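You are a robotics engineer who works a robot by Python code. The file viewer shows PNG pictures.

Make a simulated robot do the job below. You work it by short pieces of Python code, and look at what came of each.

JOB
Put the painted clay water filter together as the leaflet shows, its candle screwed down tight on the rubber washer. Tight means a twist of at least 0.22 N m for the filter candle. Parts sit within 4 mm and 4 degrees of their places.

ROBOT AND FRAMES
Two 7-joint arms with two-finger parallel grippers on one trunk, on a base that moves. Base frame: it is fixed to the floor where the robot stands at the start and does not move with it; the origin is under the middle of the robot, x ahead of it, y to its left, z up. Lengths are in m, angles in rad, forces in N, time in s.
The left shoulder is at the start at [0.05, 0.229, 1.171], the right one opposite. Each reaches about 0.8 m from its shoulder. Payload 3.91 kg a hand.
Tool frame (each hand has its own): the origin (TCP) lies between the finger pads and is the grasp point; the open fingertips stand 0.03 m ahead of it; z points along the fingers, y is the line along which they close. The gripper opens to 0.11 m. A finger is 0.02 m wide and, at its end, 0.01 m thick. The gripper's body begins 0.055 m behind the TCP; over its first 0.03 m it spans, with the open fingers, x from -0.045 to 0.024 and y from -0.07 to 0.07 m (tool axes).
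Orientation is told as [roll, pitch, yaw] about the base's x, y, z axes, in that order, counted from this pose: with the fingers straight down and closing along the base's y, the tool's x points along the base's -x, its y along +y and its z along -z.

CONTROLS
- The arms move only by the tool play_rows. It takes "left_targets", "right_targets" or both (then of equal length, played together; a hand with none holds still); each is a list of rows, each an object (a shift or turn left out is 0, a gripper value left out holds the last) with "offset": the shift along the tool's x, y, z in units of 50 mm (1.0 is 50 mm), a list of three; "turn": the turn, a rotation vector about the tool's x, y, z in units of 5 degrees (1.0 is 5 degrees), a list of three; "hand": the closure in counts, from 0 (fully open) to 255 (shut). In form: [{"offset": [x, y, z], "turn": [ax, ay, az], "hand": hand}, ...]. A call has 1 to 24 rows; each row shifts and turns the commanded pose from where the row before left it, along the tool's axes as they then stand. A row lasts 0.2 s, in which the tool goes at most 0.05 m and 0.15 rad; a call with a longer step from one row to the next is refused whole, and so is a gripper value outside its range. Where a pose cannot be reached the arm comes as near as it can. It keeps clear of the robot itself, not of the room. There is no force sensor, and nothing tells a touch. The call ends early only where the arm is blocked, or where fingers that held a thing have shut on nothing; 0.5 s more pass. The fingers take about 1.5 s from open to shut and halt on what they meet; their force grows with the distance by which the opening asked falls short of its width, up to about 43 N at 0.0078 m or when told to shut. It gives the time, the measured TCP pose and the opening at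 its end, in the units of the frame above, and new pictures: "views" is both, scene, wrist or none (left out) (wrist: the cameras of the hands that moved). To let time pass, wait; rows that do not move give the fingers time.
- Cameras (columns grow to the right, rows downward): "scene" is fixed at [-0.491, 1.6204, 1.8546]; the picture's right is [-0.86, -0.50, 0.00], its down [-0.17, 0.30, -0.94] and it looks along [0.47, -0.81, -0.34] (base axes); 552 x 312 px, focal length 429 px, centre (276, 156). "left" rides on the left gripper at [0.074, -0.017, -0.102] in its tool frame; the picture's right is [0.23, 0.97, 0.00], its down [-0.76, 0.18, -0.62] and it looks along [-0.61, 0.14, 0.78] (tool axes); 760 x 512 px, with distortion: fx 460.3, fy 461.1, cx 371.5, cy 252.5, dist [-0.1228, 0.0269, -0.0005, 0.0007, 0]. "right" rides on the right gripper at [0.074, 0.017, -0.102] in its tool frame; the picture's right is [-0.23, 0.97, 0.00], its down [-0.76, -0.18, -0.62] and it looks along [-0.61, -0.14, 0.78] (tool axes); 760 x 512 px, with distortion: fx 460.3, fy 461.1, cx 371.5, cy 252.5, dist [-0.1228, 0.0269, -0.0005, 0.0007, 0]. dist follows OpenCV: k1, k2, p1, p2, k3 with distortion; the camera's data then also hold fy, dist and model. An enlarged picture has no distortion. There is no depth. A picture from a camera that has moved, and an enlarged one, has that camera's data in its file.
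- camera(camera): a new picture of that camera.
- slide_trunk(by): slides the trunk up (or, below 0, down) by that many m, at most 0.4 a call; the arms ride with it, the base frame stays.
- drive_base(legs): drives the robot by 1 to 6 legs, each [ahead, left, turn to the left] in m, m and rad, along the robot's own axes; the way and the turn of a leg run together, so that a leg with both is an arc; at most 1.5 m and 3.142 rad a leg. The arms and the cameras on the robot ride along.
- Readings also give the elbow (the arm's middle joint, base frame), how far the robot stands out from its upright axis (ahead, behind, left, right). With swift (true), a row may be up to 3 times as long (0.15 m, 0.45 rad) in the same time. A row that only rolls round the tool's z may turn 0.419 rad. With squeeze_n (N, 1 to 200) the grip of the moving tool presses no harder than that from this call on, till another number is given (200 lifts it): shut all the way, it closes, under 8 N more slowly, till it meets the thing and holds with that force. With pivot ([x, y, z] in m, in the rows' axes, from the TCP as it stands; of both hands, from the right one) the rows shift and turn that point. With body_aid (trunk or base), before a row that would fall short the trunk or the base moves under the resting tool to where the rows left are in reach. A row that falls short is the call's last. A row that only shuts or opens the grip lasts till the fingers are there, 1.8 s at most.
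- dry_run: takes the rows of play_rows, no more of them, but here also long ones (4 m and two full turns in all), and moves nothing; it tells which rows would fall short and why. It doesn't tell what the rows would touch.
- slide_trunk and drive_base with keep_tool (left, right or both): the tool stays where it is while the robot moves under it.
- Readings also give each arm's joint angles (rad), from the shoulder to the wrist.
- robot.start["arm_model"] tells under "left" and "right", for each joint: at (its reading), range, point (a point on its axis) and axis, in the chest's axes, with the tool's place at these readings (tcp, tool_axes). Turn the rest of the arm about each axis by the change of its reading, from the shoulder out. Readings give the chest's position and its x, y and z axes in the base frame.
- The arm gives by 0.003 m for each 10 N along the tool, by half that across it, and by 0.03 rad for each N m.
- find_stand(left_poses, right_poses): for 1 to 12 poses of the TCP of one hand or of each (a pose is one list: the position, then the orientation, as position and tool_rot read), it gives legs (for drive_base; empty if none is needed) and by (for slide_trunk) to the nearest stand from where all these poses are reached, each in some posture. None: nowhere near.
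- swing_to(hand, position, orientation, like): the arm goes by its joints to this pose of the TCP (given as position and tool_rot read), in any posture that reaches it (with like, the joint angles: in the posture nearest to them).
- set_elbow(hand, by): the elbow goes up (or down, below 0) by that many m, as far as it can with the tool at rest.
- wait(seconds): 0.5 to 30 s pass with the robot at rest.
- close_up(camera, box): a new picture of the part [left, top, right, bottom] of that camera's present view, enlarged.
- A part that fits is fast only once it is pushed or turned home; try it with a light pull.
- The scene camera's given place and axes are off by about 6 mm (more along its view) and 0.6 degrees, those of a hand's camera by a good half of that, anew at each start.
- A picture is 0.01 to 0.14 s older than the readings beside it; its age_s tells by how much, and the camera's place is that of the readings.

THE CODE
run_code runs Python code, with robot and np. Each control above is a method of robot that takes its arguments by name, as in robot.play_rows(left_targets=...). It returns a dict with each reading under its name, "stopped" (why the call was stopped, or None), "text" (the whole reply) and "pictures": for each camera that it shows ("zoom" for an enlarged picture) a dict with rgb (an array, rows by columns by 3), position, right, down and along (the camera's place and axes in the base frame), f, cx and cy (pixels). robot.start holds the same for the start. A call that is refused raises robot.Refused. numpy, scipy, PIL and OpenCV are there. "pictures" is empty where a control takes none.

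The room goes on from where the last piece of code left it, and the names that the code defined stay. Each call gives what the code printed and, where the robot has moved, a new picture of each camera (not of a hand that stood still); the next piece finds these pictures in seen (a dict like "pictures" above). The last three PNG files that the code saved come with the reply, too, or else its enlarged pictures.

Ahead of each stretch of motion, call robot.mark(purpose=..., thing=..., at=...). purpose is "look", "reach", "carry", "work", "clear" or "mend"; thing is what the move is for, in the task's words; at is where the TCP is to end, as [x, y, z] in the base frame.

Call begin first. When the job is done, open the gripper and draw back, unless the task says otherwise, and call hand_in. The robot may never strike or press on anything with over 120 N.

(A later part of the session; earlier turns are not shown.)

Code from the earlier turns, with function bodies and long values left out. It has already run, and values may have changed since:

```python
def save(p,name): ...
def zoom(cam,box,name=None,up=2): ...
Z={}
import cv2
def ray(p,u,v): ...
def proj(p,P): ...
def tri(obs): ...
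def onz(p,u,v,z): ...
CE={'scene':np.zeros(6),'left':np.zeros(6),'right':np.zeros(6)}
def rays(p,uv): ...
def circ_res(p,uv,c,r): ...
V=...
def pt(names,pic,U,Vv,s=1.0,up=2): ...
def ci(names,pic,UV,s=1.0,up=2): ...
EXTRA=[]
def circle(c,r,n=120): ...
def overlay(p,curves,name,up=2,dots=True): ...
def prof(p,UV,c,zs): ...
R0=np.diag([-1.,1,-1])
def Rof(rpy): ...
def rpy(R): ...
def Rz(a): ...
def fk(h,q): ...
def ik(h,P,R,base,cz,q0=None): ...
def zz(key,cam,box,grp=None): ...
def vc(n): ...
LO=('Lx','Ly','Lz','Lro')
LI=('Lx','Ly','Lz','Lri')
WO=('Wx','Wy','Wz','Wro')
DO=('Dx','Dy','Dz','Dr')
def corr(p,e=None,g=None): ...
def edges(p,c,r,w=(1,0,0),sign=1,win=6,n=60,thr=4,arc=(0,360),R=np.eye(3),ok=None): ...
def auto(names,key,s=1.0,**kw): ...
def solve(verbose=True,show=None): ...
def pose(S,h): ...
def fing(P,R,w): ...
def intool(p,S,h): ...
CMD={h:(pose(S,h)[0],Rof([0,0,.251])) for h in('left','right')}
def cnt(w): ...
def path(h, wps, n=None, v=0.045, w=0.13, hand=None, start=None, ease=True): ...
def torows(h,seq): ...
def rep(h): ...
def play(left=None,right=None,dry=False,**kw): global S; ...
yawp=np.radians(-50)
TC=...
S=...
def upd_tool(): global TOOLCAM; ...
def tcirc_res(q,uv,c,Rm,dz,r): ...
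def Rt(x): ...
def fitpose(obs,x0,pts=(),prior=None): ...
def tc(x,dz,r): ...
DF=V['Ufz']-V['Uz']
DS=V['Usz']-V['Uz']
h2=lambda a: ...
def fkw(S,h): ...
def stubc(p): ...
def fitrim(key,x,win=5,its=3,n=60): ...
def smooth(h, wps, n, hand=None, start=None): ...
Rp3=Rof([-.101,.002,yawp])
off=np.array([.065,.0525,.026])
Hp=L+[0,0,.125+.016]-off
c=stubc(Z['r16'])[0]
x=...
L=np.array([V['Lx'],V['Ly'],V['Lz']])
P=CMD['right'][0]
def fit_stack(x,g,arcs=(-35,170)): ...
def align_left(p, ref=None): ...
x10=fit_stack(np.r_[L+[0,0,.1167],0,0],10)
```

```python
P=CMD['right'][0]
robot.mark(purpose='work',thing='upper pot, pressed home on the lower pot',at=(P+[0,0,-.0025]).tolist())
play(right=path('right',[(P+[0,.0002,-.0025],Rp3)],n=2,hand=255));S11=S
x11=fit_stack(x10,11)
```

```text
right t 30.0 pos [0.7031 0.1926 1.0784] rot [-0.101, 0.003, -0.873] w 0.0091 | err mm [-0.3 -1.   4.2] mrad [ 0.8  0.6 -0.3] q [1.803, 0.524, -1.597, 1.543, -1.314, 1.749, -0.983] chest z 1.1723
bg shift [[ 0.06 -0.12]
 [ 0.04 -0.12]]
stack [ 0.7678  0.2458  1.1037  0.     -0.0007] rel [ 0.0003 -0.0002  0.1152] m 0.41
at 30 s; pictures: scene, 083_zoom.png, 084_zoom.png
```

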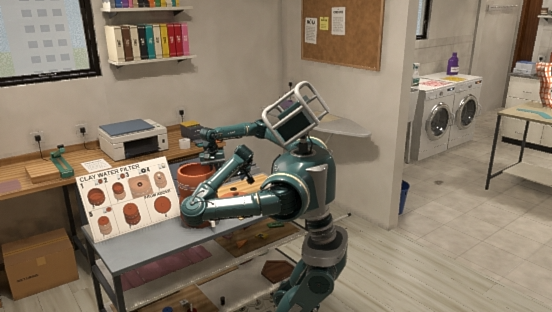

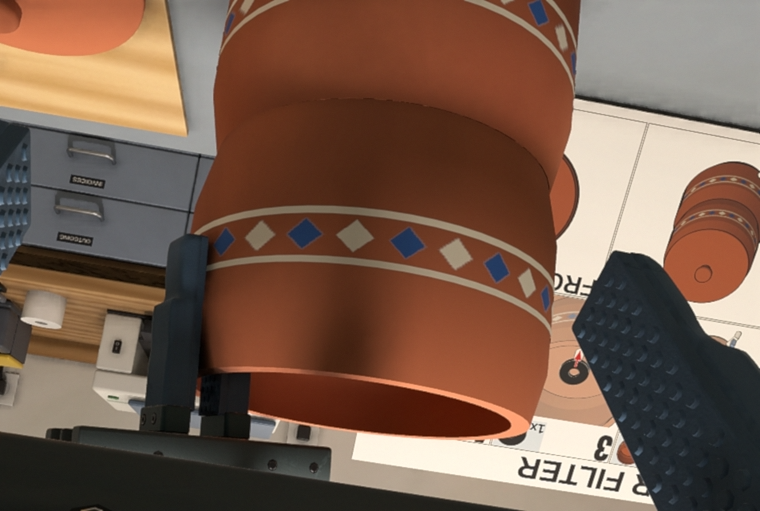

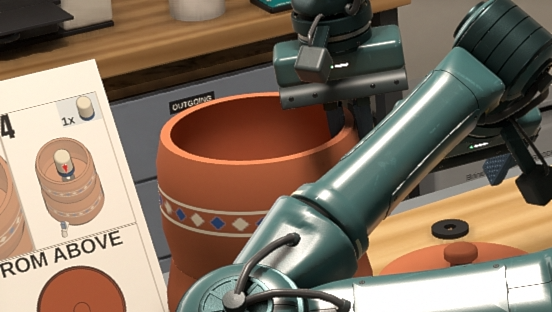

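```python
tq=corr(dict(robot.start['pictures']['right'],cam='right',grp=None,**TOOLCAM))
print('rail corners',onz(tq,50,380,-.055),onz(tq,686,279,-.055))
P=CMD['right'][0];Rw=Rof([0,0,yawp]);W=np.array([V['Wx'],V['Wy'],V['zb']])
Pu=P-Rp3[:,2]*.082
robot.mark(purpose='clear',thing='upper pot',at=Pu.tolist())
play(right=[(P+[0,0,.001],Rp3,cnt(.03)),(P+[0,0,.001],Rp3,cnt(.034))]+path('right',[(Pu,Rp3)],v=.035,hand=cnt(.034)))
robot.mark(purpose='reach',thing='rubber washer',at=(W+[0,0,.031]).tolist())
play(right=path('right',[(Pu+[.04,-.12,-.005],Rp3),(W+[0,.025,.15],Rw),(W+[0,0,.07],Rw)],hand=cnt(.056)));S12=S
zz('r19','right',[250,20,480,260],12);TC['right'].append(intool(Z['r19'],S,'right'))
x12=fit_stack(x11,12)
overlay(Z['r19'],[vc(WO)],'a.png');overlay(Z['lS'],[vc(LO),tc(x12,0,V['Uri'])],'b.png')
```

```text
rail corners [ 0.0228 -0.0536 -0.055 ] [ 0.0225  0.0546 -0.055 ]
right t 32.0 pos [0.7103 0.1986 1.1569] rot [-0.101, 0.003, -0.873] w 0.0344 | err mm [ 0.5 -0.2  1.1] mrad [ 0.8  0.6 -0.3] q [1.998, 0.447, -1.662, 1.377, -1.159, 1.826, -1.063] chest z 1.1708
right t 35.0 pos [ 0.8292 -0.1031  0.9182] rot [0.003, 0.0, -0.87] w 0.0561 | err mm [0.1 0.9 1.6] mrad [ 1.9 -2.3  2.7] q [1.606, 1.011, -1.843, 1.203, -1.464, 1.349, -1.841] chest z 1.1704
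bg shift [[ 0.07 -0.61]
 [-0.27 -0.47]]
stack [ 0.768   0.2458  1.1035  0.     -0.0002] rel [ 0.0006 -0.0002  0.1151] m 0.42
at 35 s; pictures: scene, right, a.png, b.png
```

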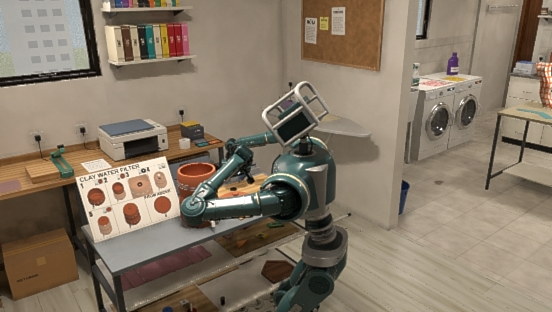

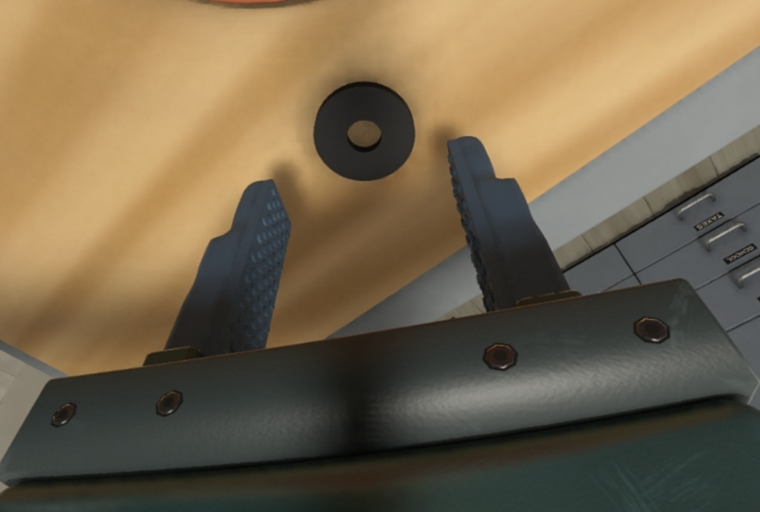

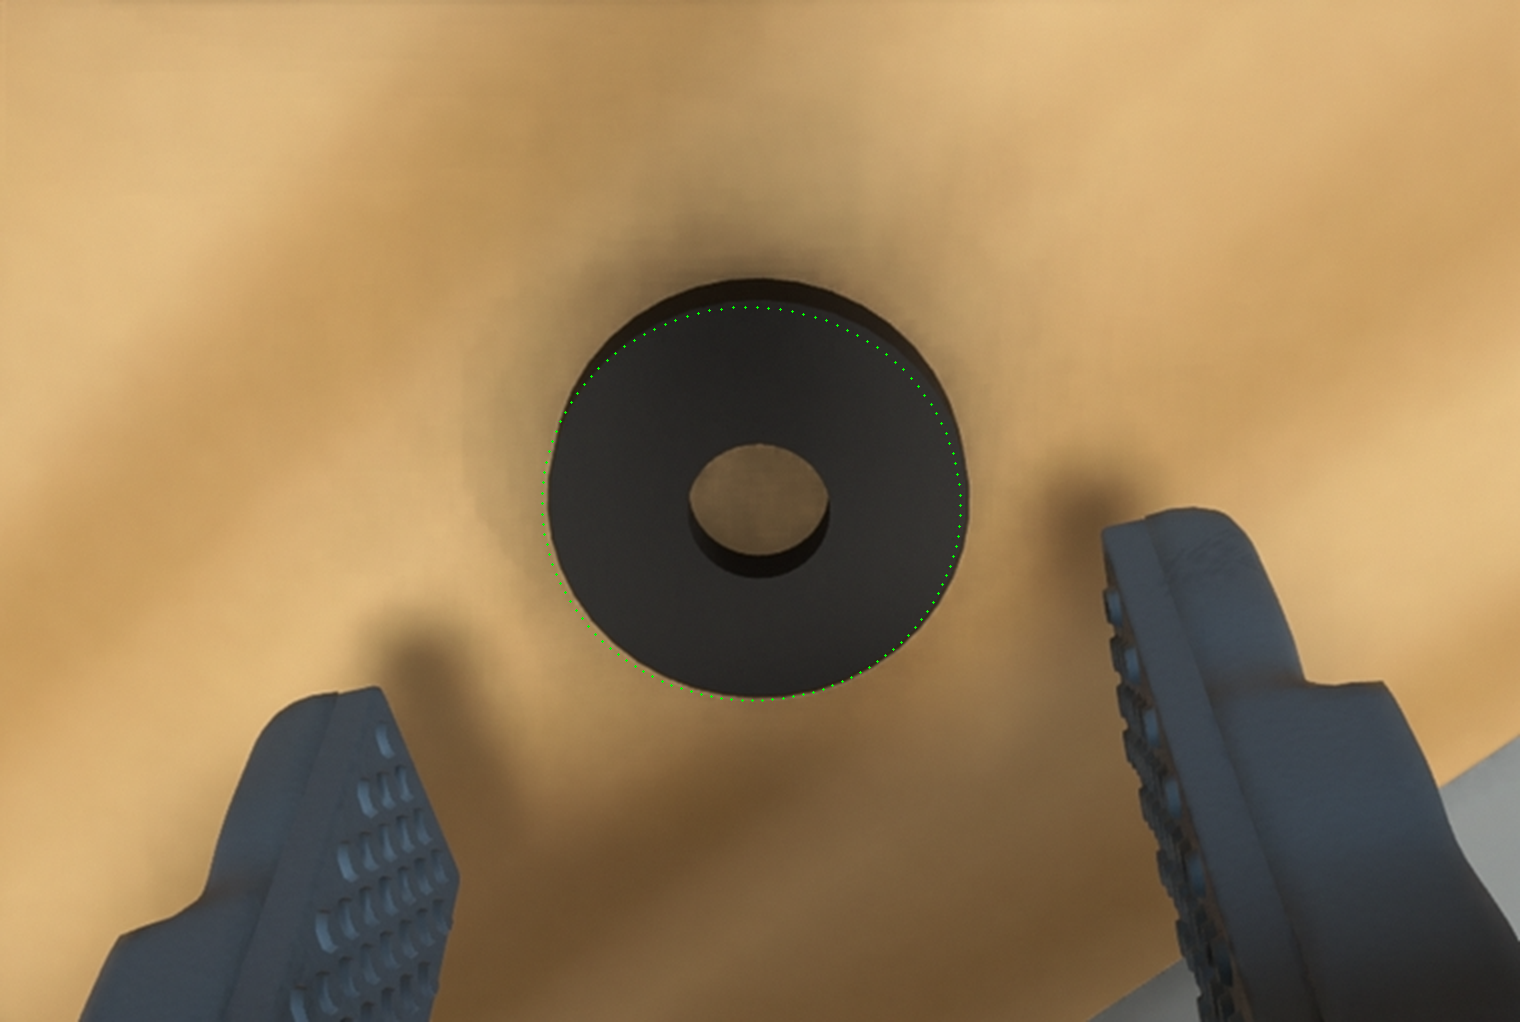

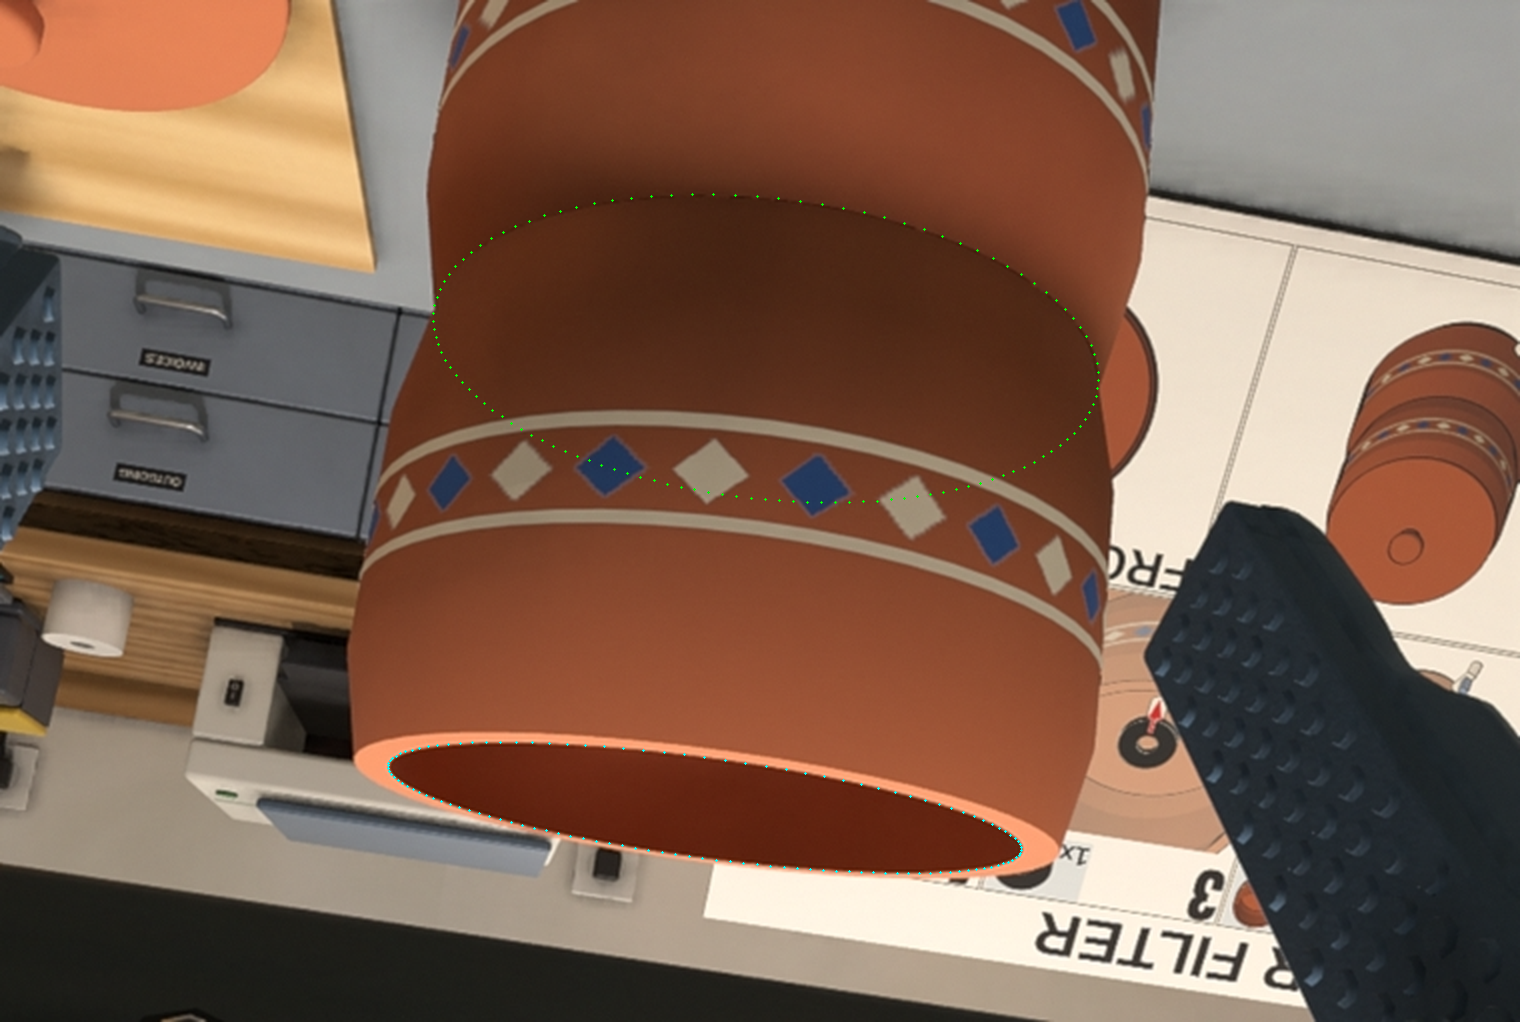

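```python
V.setdefault('Wri',.0066);WI=('Wx','Wy','Wz','Wri');WB=('Wx','Wy','zb','Wro');WBI=('Wx','Wy','zb','Wri')
ca=np.degrees(np.arctan2(*(corr(Z['r19'])['position']-W)[[1,0]]))
auto(WO,'r19',s=.7,sign=1,win=7,arc=(ca+105,ca+255),n=20);auto(WB,'r19',s=.7,sign=1,win=7,arc=(ca-70,ca+70),n=20)
auto(WI,'r19',s=.7,sign=-1,win=7,arc=(ca-65,ca+65),n=10);auto(WBI,'r19',s=.7,sign=-1,win=7,arc=(ca+115,ca+245),n=10)
ca=np.degrees(np.arctan2(*(corr(Z['l6'])['position']-W)[[1,0]]))
auto(WO,'l6',s=.7,sign=1,win=3,arc=(ca+105,ca+255),n=20);auto(WB,'l6',s=.7,sign=1,win=3,arc=(ca-70,ca+70),n=20)
pt(('pegx','pegy','pegz'),'r18',884,446);pt(('c1x','c1y','zb'),'r18',897,67);pt(('c2x','c2y','zb'),'r18',288,831)
Z['tf3']=intool(Z['r19'],S12,'right');upd_tool()
V.update(Fyp2=.028,Fym2=-.028)
pt(('Fxp','Fym2','Fz'),'tf3',380,685,1.5);pt(('Fxm','Fym2','Fz'),'tf3',461,881,1.5);pt(('Fxp','Fyp2','Fz'),'tf3',1100,529,1.5)
EXTRA.append((('Fyp','Fym','Fyp2','Fym2'),lambda a,b,c,d:[(c+d)/.0003,((a-b)-(c-d)-.054)/.0004]))
solve(show='WzFL')
P,R=pose(S,'right');qt=corr(Z['tf3']);qw=corr(Z['r19'])
def w2t(X,qw,qt):
    A=np.stack([qw[k] for k in('right','down','along')],1);B=np.stack([qt[k] for k in('right','down','along')],1)
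    return qt['position']+B@A.T@(X-qw['position'])
W=np.array([V['Wx'],V['Wy'],V['zb']]);wt=w2t(W,qw,qt);print('washer in tool',wt,'=> cmd',CMD['right'][0]+Rw@wt,W)
```

```text
Wro r19 20 20 [0.4 0.7 0.1] 0.1
Wro r19 20 20 [0.4 0.8 0.1] 0.1
Wri r19 10 10 [0.4 0.7 0.2] 0.11
Wri r19 10 10 [0.5 0.5 0.2] 0.09
Wro l6 20 20 [ 0.2 -0.2  0.1] 0.05
Wro l6 20 20 [0. 0. 0.] 0.0
{'position': array([ 0.0722,  0.0165, -0.1027]), 'along': array([-0.6066, -0.1413,  0.7823]), 'down': array([-0.7617, -0.1784, -0.6229]), 'right': array([-0.2276,  0.9738, -0.0006])}
cost 54.4 1183
{'scene': array([ 0.0005,  0.0048,  0.0068, -0.0073, -0.0156,  0.0061]), 'left': array([-0.0038,  0.0001,  0.0041, -0.    ,  0.0024,  0.0079]), 'right': array([ 0.0018, -0.003 , -0.0022, -0.0035,  0.005 ,  0.0041])}
[0.0035 0.0028 0.0044 0.0011 0.0016 0.0013 0.0011 0.0011 0.001  0.0015
 0.0019 0.0014 0.0003 0.0004 0.0009 0.0016 0.0014 0.001 ]
{'l1': array([ 0.0003,  0.0005,  0.0002, -0.0005,  0.0004, -0.0004]), 'l2': array([-0.0001, -0.0003,  0.0001,  0.    ,  0.0003,  0.    ]), 'l9': array([-0.0007,  0.0006,  0.0002, -0.0007, -0.0009,  0.0003]), 'r0': array([ 0.001 , -0.0003, -0.0003, -0.0011,  0.0016, -0.    ]), 'r1': array([ 0.0006,  0.0002,  0.0001,  0.001 ,  0.0004, -0.0003]), 'r12': array([-0.0003,  0.0002,  0.0001, -0.0001, -0.0002, -0.0001]), 'r2': array([ 0.0003,  0.0003,  0.0007, -0.0005, -0.0001,  0.0001]), 'r9': array([-0.0002,  0.0003,  0.0001, -0.0004, -0.0003, -0.0001])}
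Fxm=-0.0097(0.1), Fxp=0.0097(0.1), Fym=-0.0554(0.3), Fym2=-0.0286(0.2), Fyp=0.0554(0.3), Fyp2=0.0286(0.3), Fz=0.0300(0.6), Lb1r=0.0929(0.9), Lb1z=0.9213(1.3), Lb2r=0.0934(1.2), Lb2z=0.9422(1.5), Lb3r=0.0923(0.3), Lb3z=0.9428(1.1), Lri=0.0760(0.2), Lro=0.0842(0.2), Lx=0.7674(0.8), Ly=0.2467(0.7), Lz=0.9887(1.0), Wri=0.0069(0.0), Wro=0.0201(0.1), Wx=0.8292(0.8), Wy=-0.1035(0.8), Wz=0.8523(1.2), zb=0.8468(1.1)
big ('c1x', 'c1y', 'zb') scene None 1.783086715654256
washer in tool [ 0.001  -0.      0.0713] => cmd [ 0.8284 -0.1032  0.8454] [ 0.8292 -0.1035  0.8468]
at 35 s; pictures: none, as the robot has not moved
```

```python
Gw=np.array([.8284,-.1033,CMD['right'][0][2]-.0397])
robot.mark(purpose='reach',thing='rubber washer',at=Gw.tolist())
play(right=path('right',[(Gw,Rw)],n=4,hand=cnt(.052))+[(Gw,Rw,255)]*3,squeeze_n=16);S13=S
zz('r20','right',[270,110,460,270],13)
def tpic(key):
    p=dict(Z[key]);p.update(TOOLCAM);p['grp']=None
    # a frame like the tool's but with z up, so that circles lie level
    q=corr(p)
    for k in('position','right','down','along'):q[k]=R0@q[k]
    q['cam']='none';return q
CE['none']=np.zeros(6)
def fit_washer(key,x):
    Z['w']=tpic(key);ca=np.degrees(np.arctan2(*Z['w']['position'][[1,0]]));th=V['Wz']-V['zb']
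    for win in(12,5,3):
        o=[]
        for dz,r,sg,arc in((0,V['Wro'],1,(125,235)),(-th,V['Wro'],1,(-50,60)),(0,V['Wri'],-1,(-50,50)),(-th,V['Wri'],-1,(130,230))):
            o.append(('w',edges(Z['w'],x[:3]+Rt(x)[:,2]*dz,r,sign=sg,win=win,arc=(ca+arc[0],ca+arc[1]),n=20,R=Rt(x)),dz,r,.5))
        x,sd,m=fitpose(o,x,prior=[.003]*3+[.02]*2)
    print('washer (z-up tool)',x,sd,round(m,2),[len(a[1]) for a in o]);return x
xw=fit_washer('r20',np.array([0,0,-.0258,0,0]))
overlay(Z['w'],[tc(xw,0,V['Wro']),tc(xw,0,V['Wri'])],'a.png')
```

```text
right t 38.8 pos [ 0.8286 -0.104   0.8787] rot [0.005, 0.0, -0.87] w 0.0392 | err mm [ 0.2 -0.7  1.8] mrad [ 3.2 -3.8  2.7] q [1.517, 0.983, -1.859, 1.164, -1.463, 1.248, -1.852] chest z 1.176
washer (z-up tool) [-0.0001 -0.     -0.0252 -0.0018  0.0132] [0.0001 0.     0.0002 0.0049 0.0033] 0.88 [20, 20, 20, 20]
at 39 s; pictures: scene, right, a.png
```

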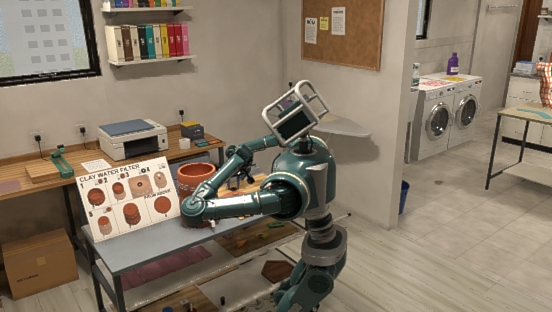

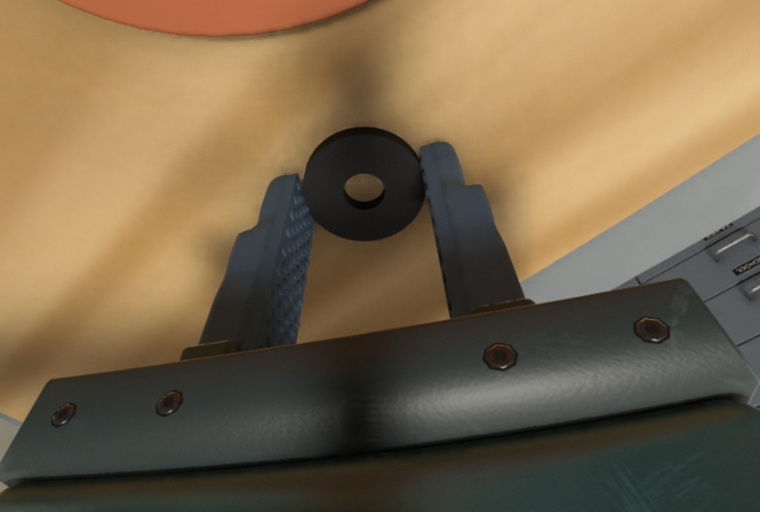

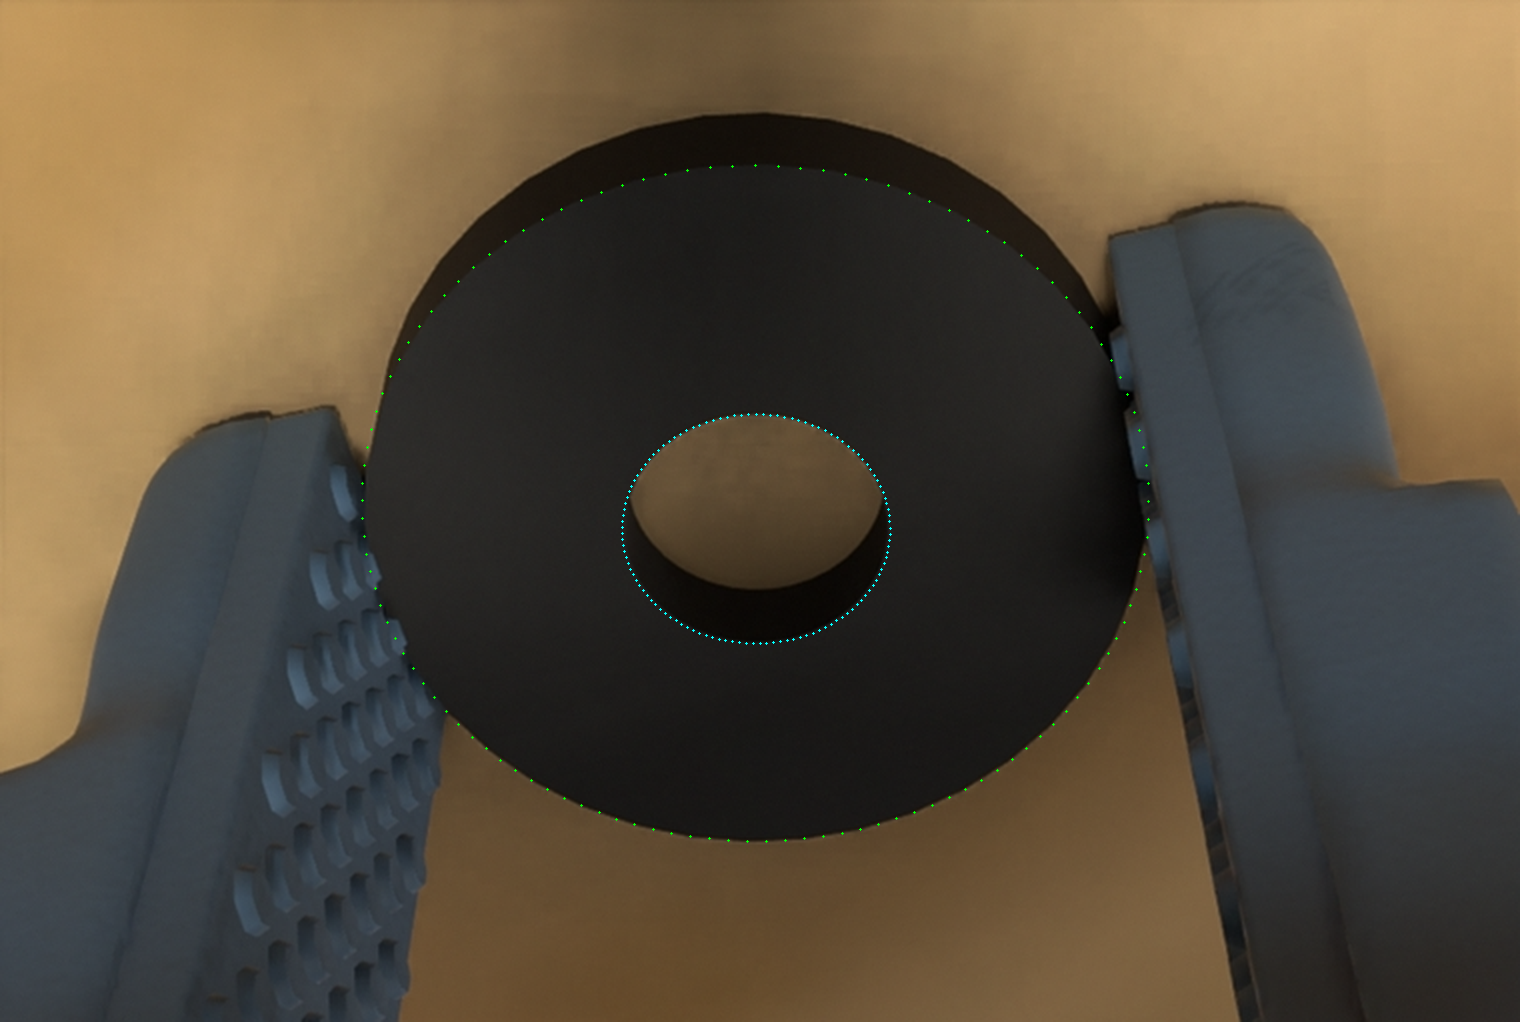

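```python
L=np.array([V['Lx'],V['Ly'],V['Lz']]);T=L+[.0005,-.0002,.1151]
robot.mark(purpose='carry',thing='rubber washer',at=(T+[0,0,DF+.032]).tolist())
seq=path('right',[(Gw+[0,0,.03],Rw),(Gw+[-.01,.04,.16],Rw),([.79,.09,1.155],Rw),([T[0],T[1]-.02,1.16],Rw),([T[0],T[1],1.14],Rw),([T[0],T[1],1.116],Rw)],v=.036,hand=255)
play(right=[(Gw+[0,0,.004],Rw,255)]+seq);S14=S
zz('r21','right',[270,40,460,270],14);zz('r22','right',[0,0,760,400],14);TC['right'].append(intool(Z['r21'],S,'right'))
xw=fit_washer('r21',xw)
overlay(Z['r21'],[circle(T+[0,0,DS],V['Usr'],40)],'a.png');overlay(Z['r22'],[circle(T,V['Uri']),circle(T+[0,0,DF],V['Ufr'])],'b.png')
```

```text
right t 43.0 pos [0.7667 0.2465 1.118 ] rot [-0.002, 0.004, -0.875] w 0.0392 | err mm [-1.2 -0.   2. ] mrad [ 1.8  4.1 -2.3] q [1.894, 0.298, -1.695, 1.133, -1.276, 1.679, -1.185] chest z 1.1764
washer (z-up tool) [ 0.0003 -0.0001 -0.0264 -0.0148 -0.0258] [0.0001 0.0001 0.0003 0.0058 0.0075] 0.44 [13, 20, 0, 20]
at 43 s; pictures: scene, right, a.png, b.png
```

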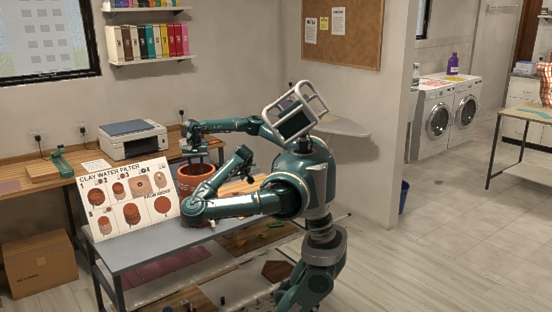

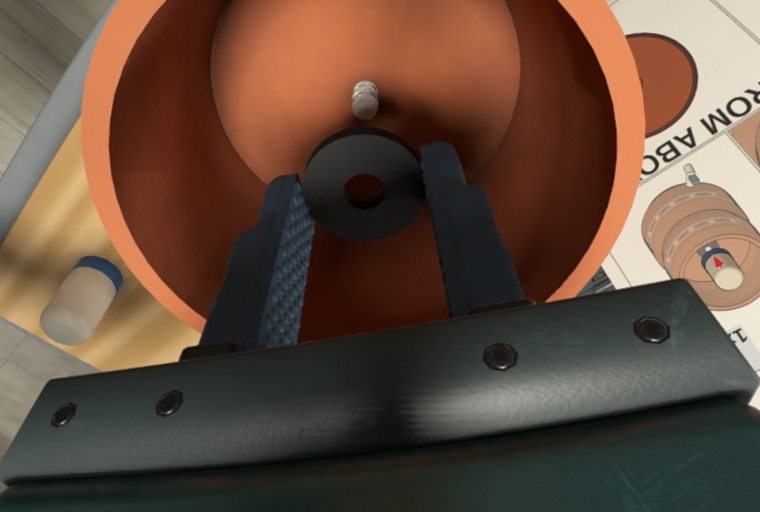

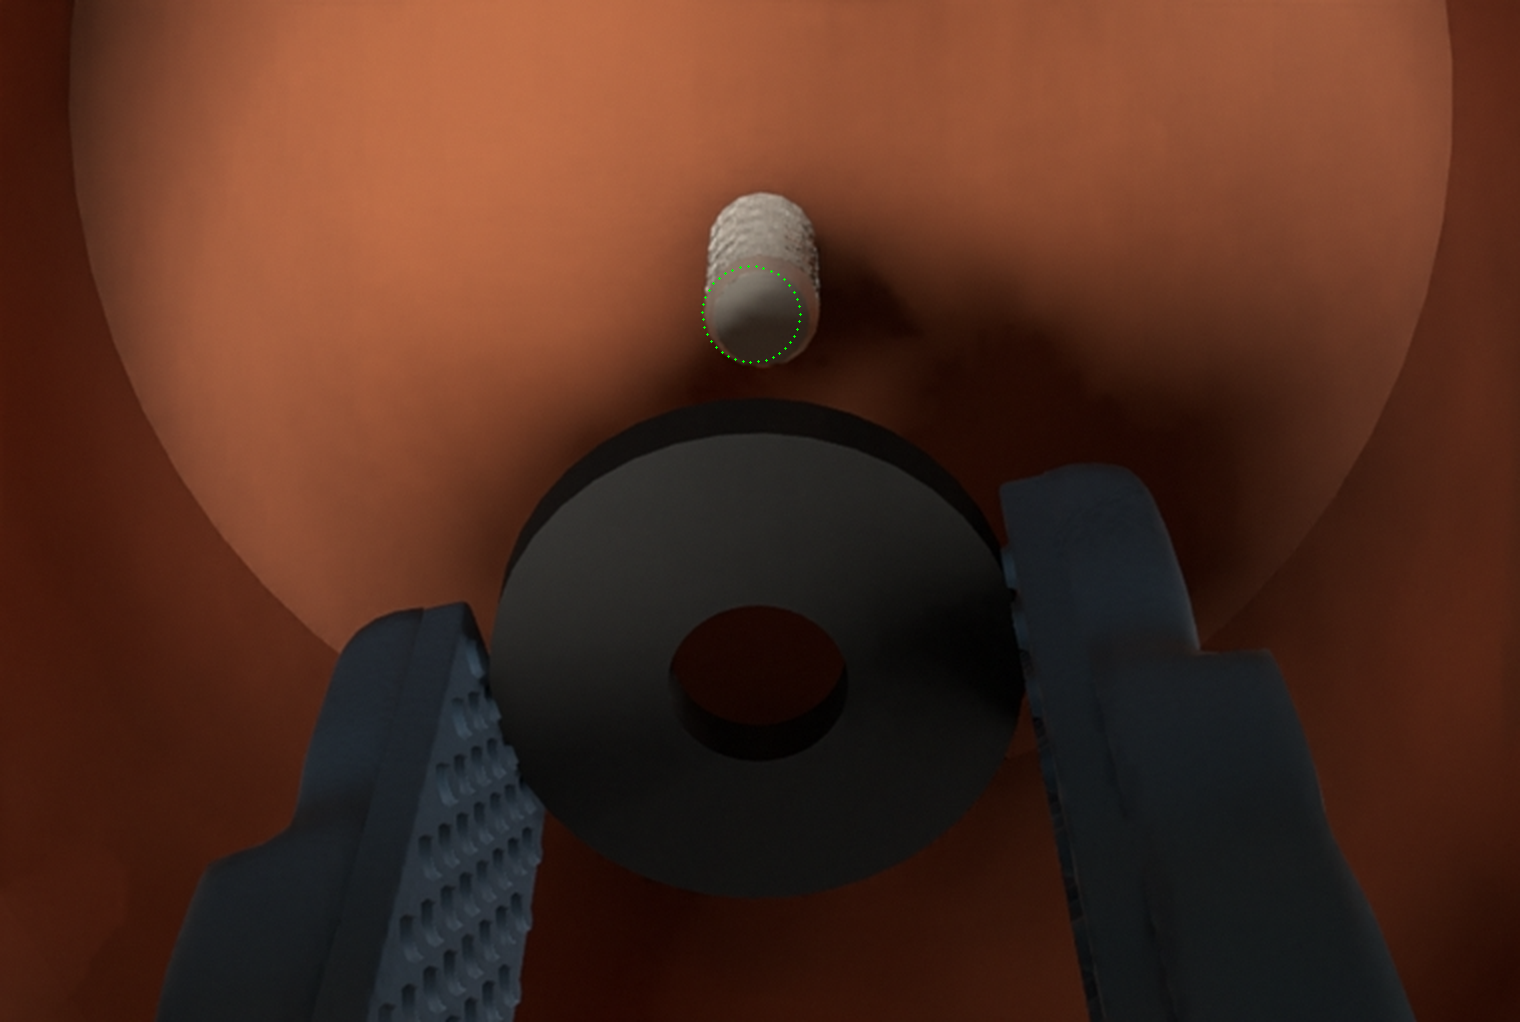

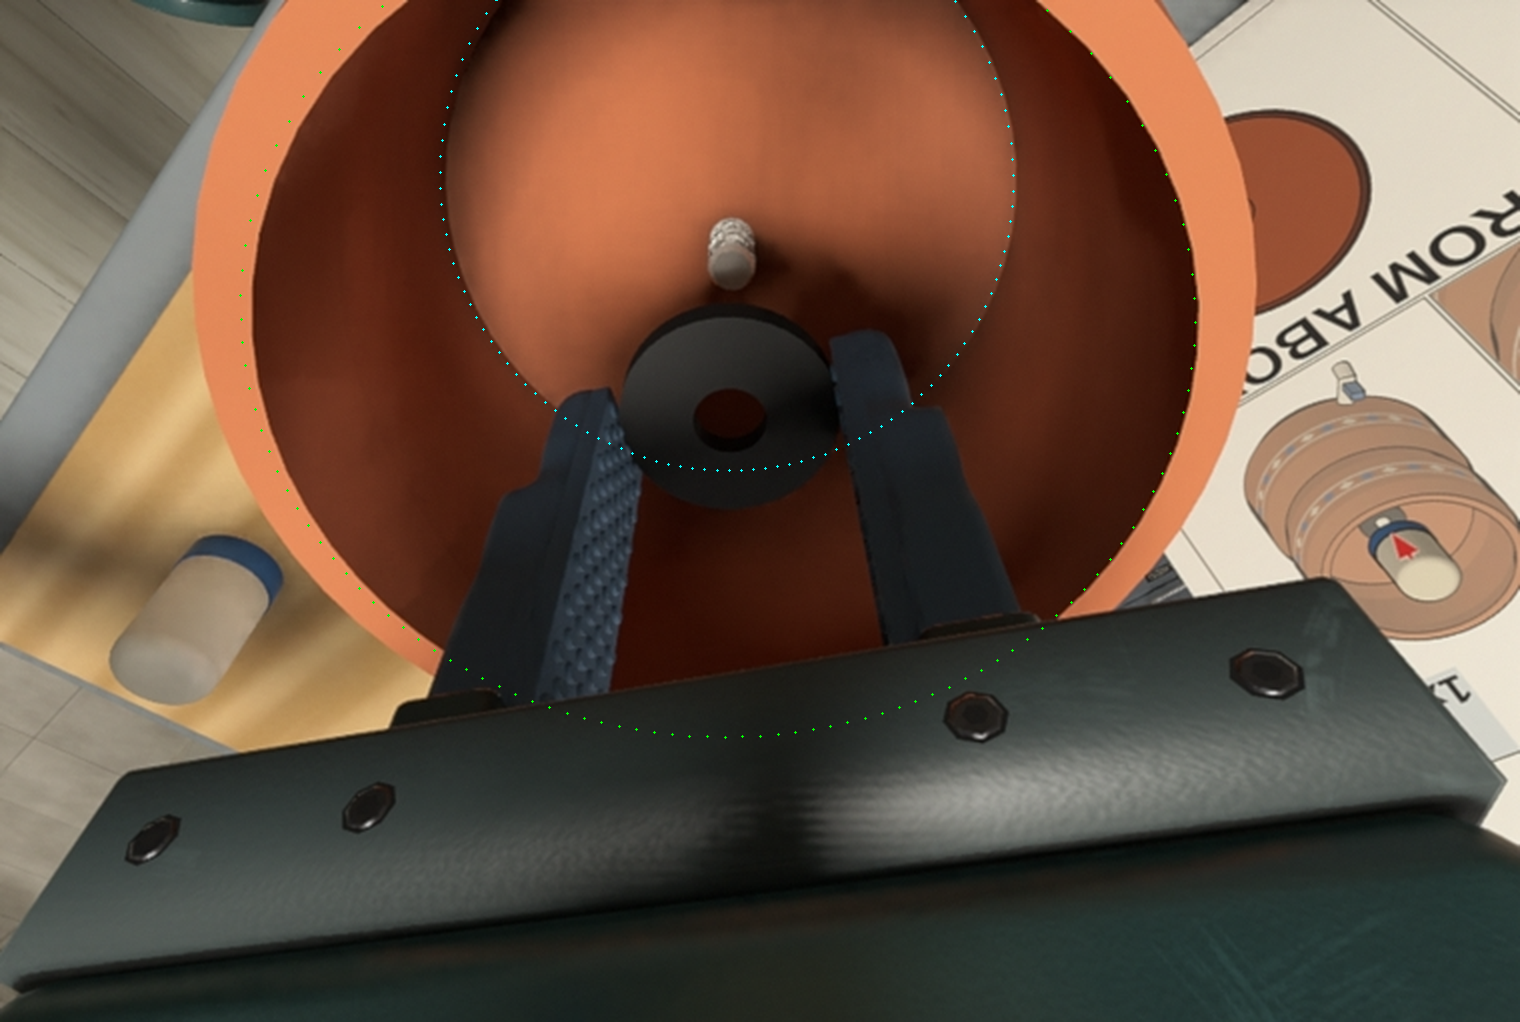

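```python
def pot_in_tool(key,pts=(),bad=None,floor=True):
    Z['p']=tpic(key);qw=corr(Z[key]);x=np.r_[w2t(T,qw,Z['p']),0,0]
    ok=None if bad is None else (lambda u,v:not bad(u,v))
    for win in(9,4,3):
        o=[('p',edges(Z['p'],x[:3],V['Uri'],sign=1,win=win,R=Rt(x),n=144,ok=ok),0,V['Uri'],.6),('p',edges(Z['p'],x[:3],V['Uro'],w=(1,-.8,0),sign=-1,win=win,R=Rt(x),n=144,ok=ok),0,V['Uro'],.6)]
        if floor:o.append(('p',edges(Z['p'],x[:3]+Rt(x)[:,2]*DF,V['Ufr'],sign=-1,win=win,R=Rt(x),n=72,thr=2,ok=ok),DF,V['Ufr'],1.))
        x,sd,m=fitpose(o,x,pts,prior=[.01]*3+[.006]*2)
    print('pot (z-up tool)',x,sd,round(m,2),[len(a[1]) for a in o]);return x
Z['p2']=tpic('r21')
DF=V['Ufz']-V['Uz'];DS=V['Usz']-V['Uz'];print(DF,DS)
xa=pot_in_tool('r22');xb=pot_in_tool('r22',[('p2',(381.3,159.3),DS,.5)])
for x in(xa,xb):
    wc=np.array([0,0,-.031]);a=Rt(x)[:,2];d=x[:3]-wc;d=d-a*(d@a)
    print('shift world',Rz(yawp)@d,'height over stub',(wc-x[:3]-a*DS)@a,proj(Z['p2'],x[:3]+a*DS))
```

```text
-0.10655467880900493 -0.08538702170350754
pot (z-up tool) [ 0.0001 -0.0003 -0.0139  0.0022 -0.0049] [0.0001 0.     0.     0.0008 0.0016] 0.02 [75, 68, 31]
pot (z-up tool) [ 0.0001 -0.0004 -0.0139  0.0023 -0.0055] [0.     0.     0.     0.0008 0.0014] 0.05 [75, 68, 31]
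shift world [-0.0001 -0.0003  0.    ] height over stub 0.06827767548288373 [[380.9492 158.8808]]
shift world [-0.0001 -0.0003  0.    ] height over stub 0.06827429640378882 [[381.0019 159.0711]]
at 43 s; pictures: none, as the robot has not moved
```

```python
P=CMD['right'][0]+[-.0001,-.0003,-.0658]
play(right=path('right',[(P,Rw)],n=5,hand=255));S15=S
zz('r23','right',[290,120,440,250],15);zz('r24','right',[0,0,760,400],15)
x=pot_in_tool('r24');a=Rt(x)[:,2];d=x[:3]-wc;d=d-a*(d@a);print('shift world',Rz(yawp)@d,'height over stub',(wc-x[:3]-a*DS)@a)
Z['p2']=tpic('r23');overlay(Z['p2'],[tc(x,DS,V['Usr'])[::3]],'a.png')
```

```text
right t 44.5 pos [0.7673 0.2466 1.0519] rot [-0.001, 0.004, -0.874] w 0.0392 | err mm [-0.5  0.4  1.7] mrad [ 2.4  3.3 -1.3] q [1.794, 0.33, -1.73, 1.215, -1.339, 1.564, -1.148] chest z 1.1764
pot (z-up tool) [-0.     -0.0002  0.0518  0.0018 -0.0038] [0.     0.     0.     0.0006 0.0013] 0.24 [23, 3, 34]
shift world [ 0.0001 -0.0003  0.    ] height over stub 0.002589713897084375
at 44 s; pictures: scene, right, a.png
```

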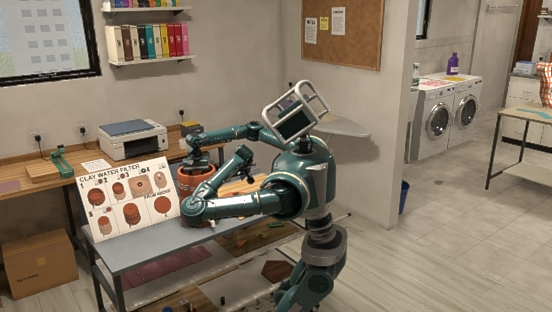

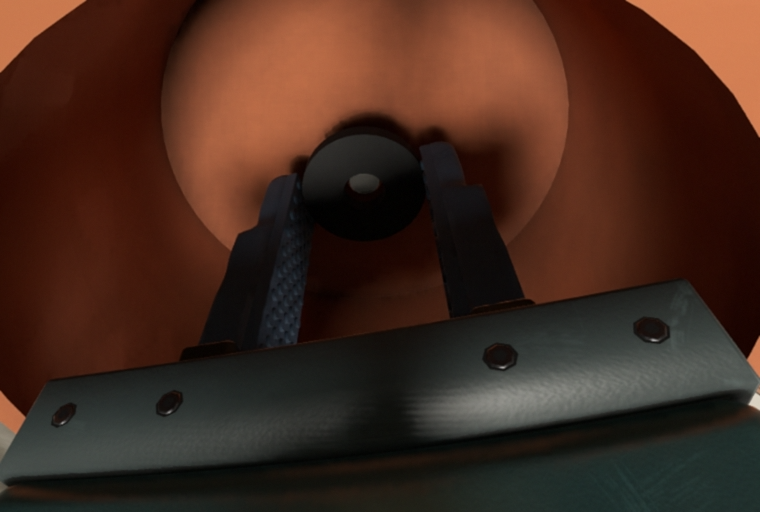

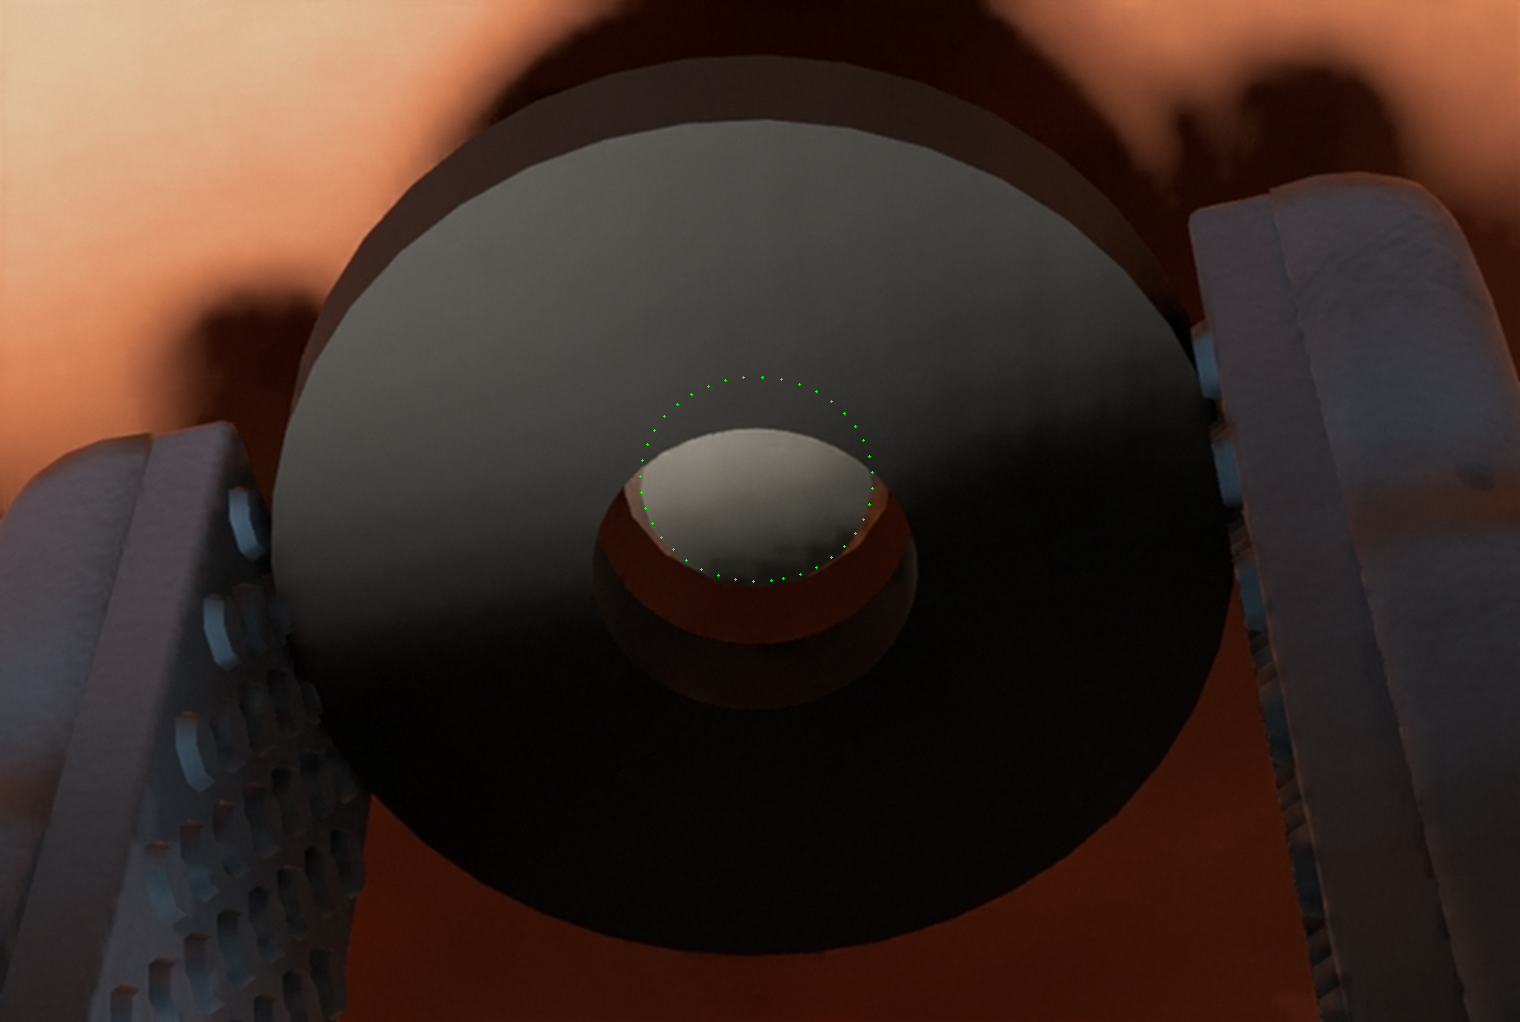

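```python
zoom('scene',[165,128,235,185],'a.png');zoom('left',[290,240,520,340],'b.png',up=1);
```

```text
at 44 s; pictures: a.png, b.png
```

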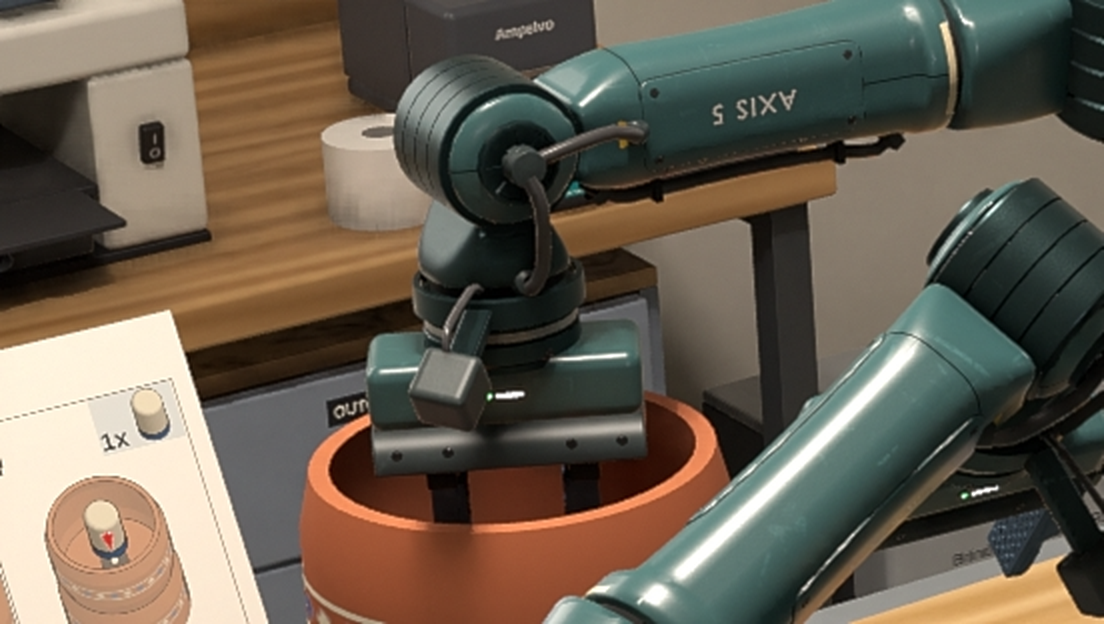

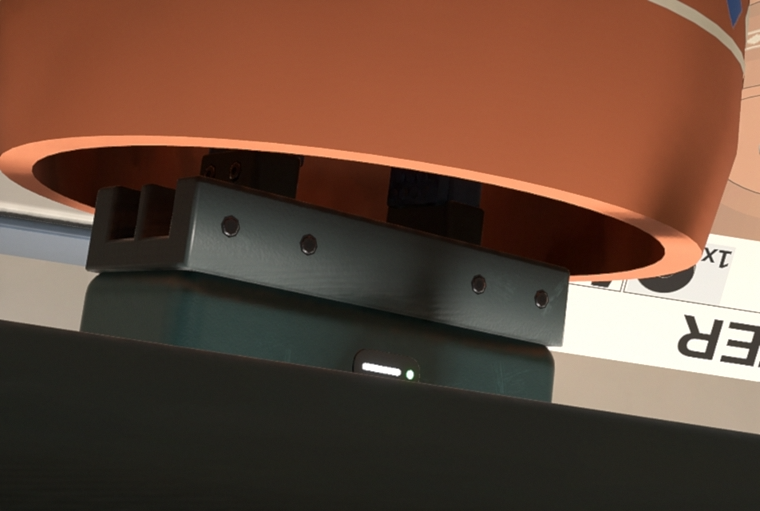

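```python
P=CMD['right'][0]+[0,-.0001,-.024]
play(right=path('right',[(P,Rw)],n=6,hand=255));S16=S
zz('r25','right',[290,120,440,250],16);zz('r26','right',[0,0,760,400],16)
x=pot_in_tool('r26');a=Rt(x)[:,2];d=x[:3]-wc;d=d-a*(d@a);print('shift world',Rz(yawp)@d,'height over floor',(wc-x[:3]-a*DF)@a)
Z['p2']=tpic('r25');overlay(Z['p2'],[tc(x,DS,V['Usr'])[::3]],'a.png')
```

```text
right t 45.9 pos [0.7684 0.2451 1.0281] rot [-0.003, 0.002, -0.876] w 0.0392 | err mm [ 0.6 -1.   1.9] mrad [-0.4  3.6 -3.3] q [1.756, 0.335, -1.745, 1.229, -1.363, 1.525, -1.143] chest z 1.1764
pot (z-up tool) [-0.0006 -0.      0.075   0.0002 -0.0011] [0.0007 0.0006 0.0001 0.0039 0.0049] 0.12 [0, 0, 40]
shift world [-0.0003  0.0003 -0.    ] height over floor 0.0005113999547977171
at 46 s; pictures: scene, right, a.png
```

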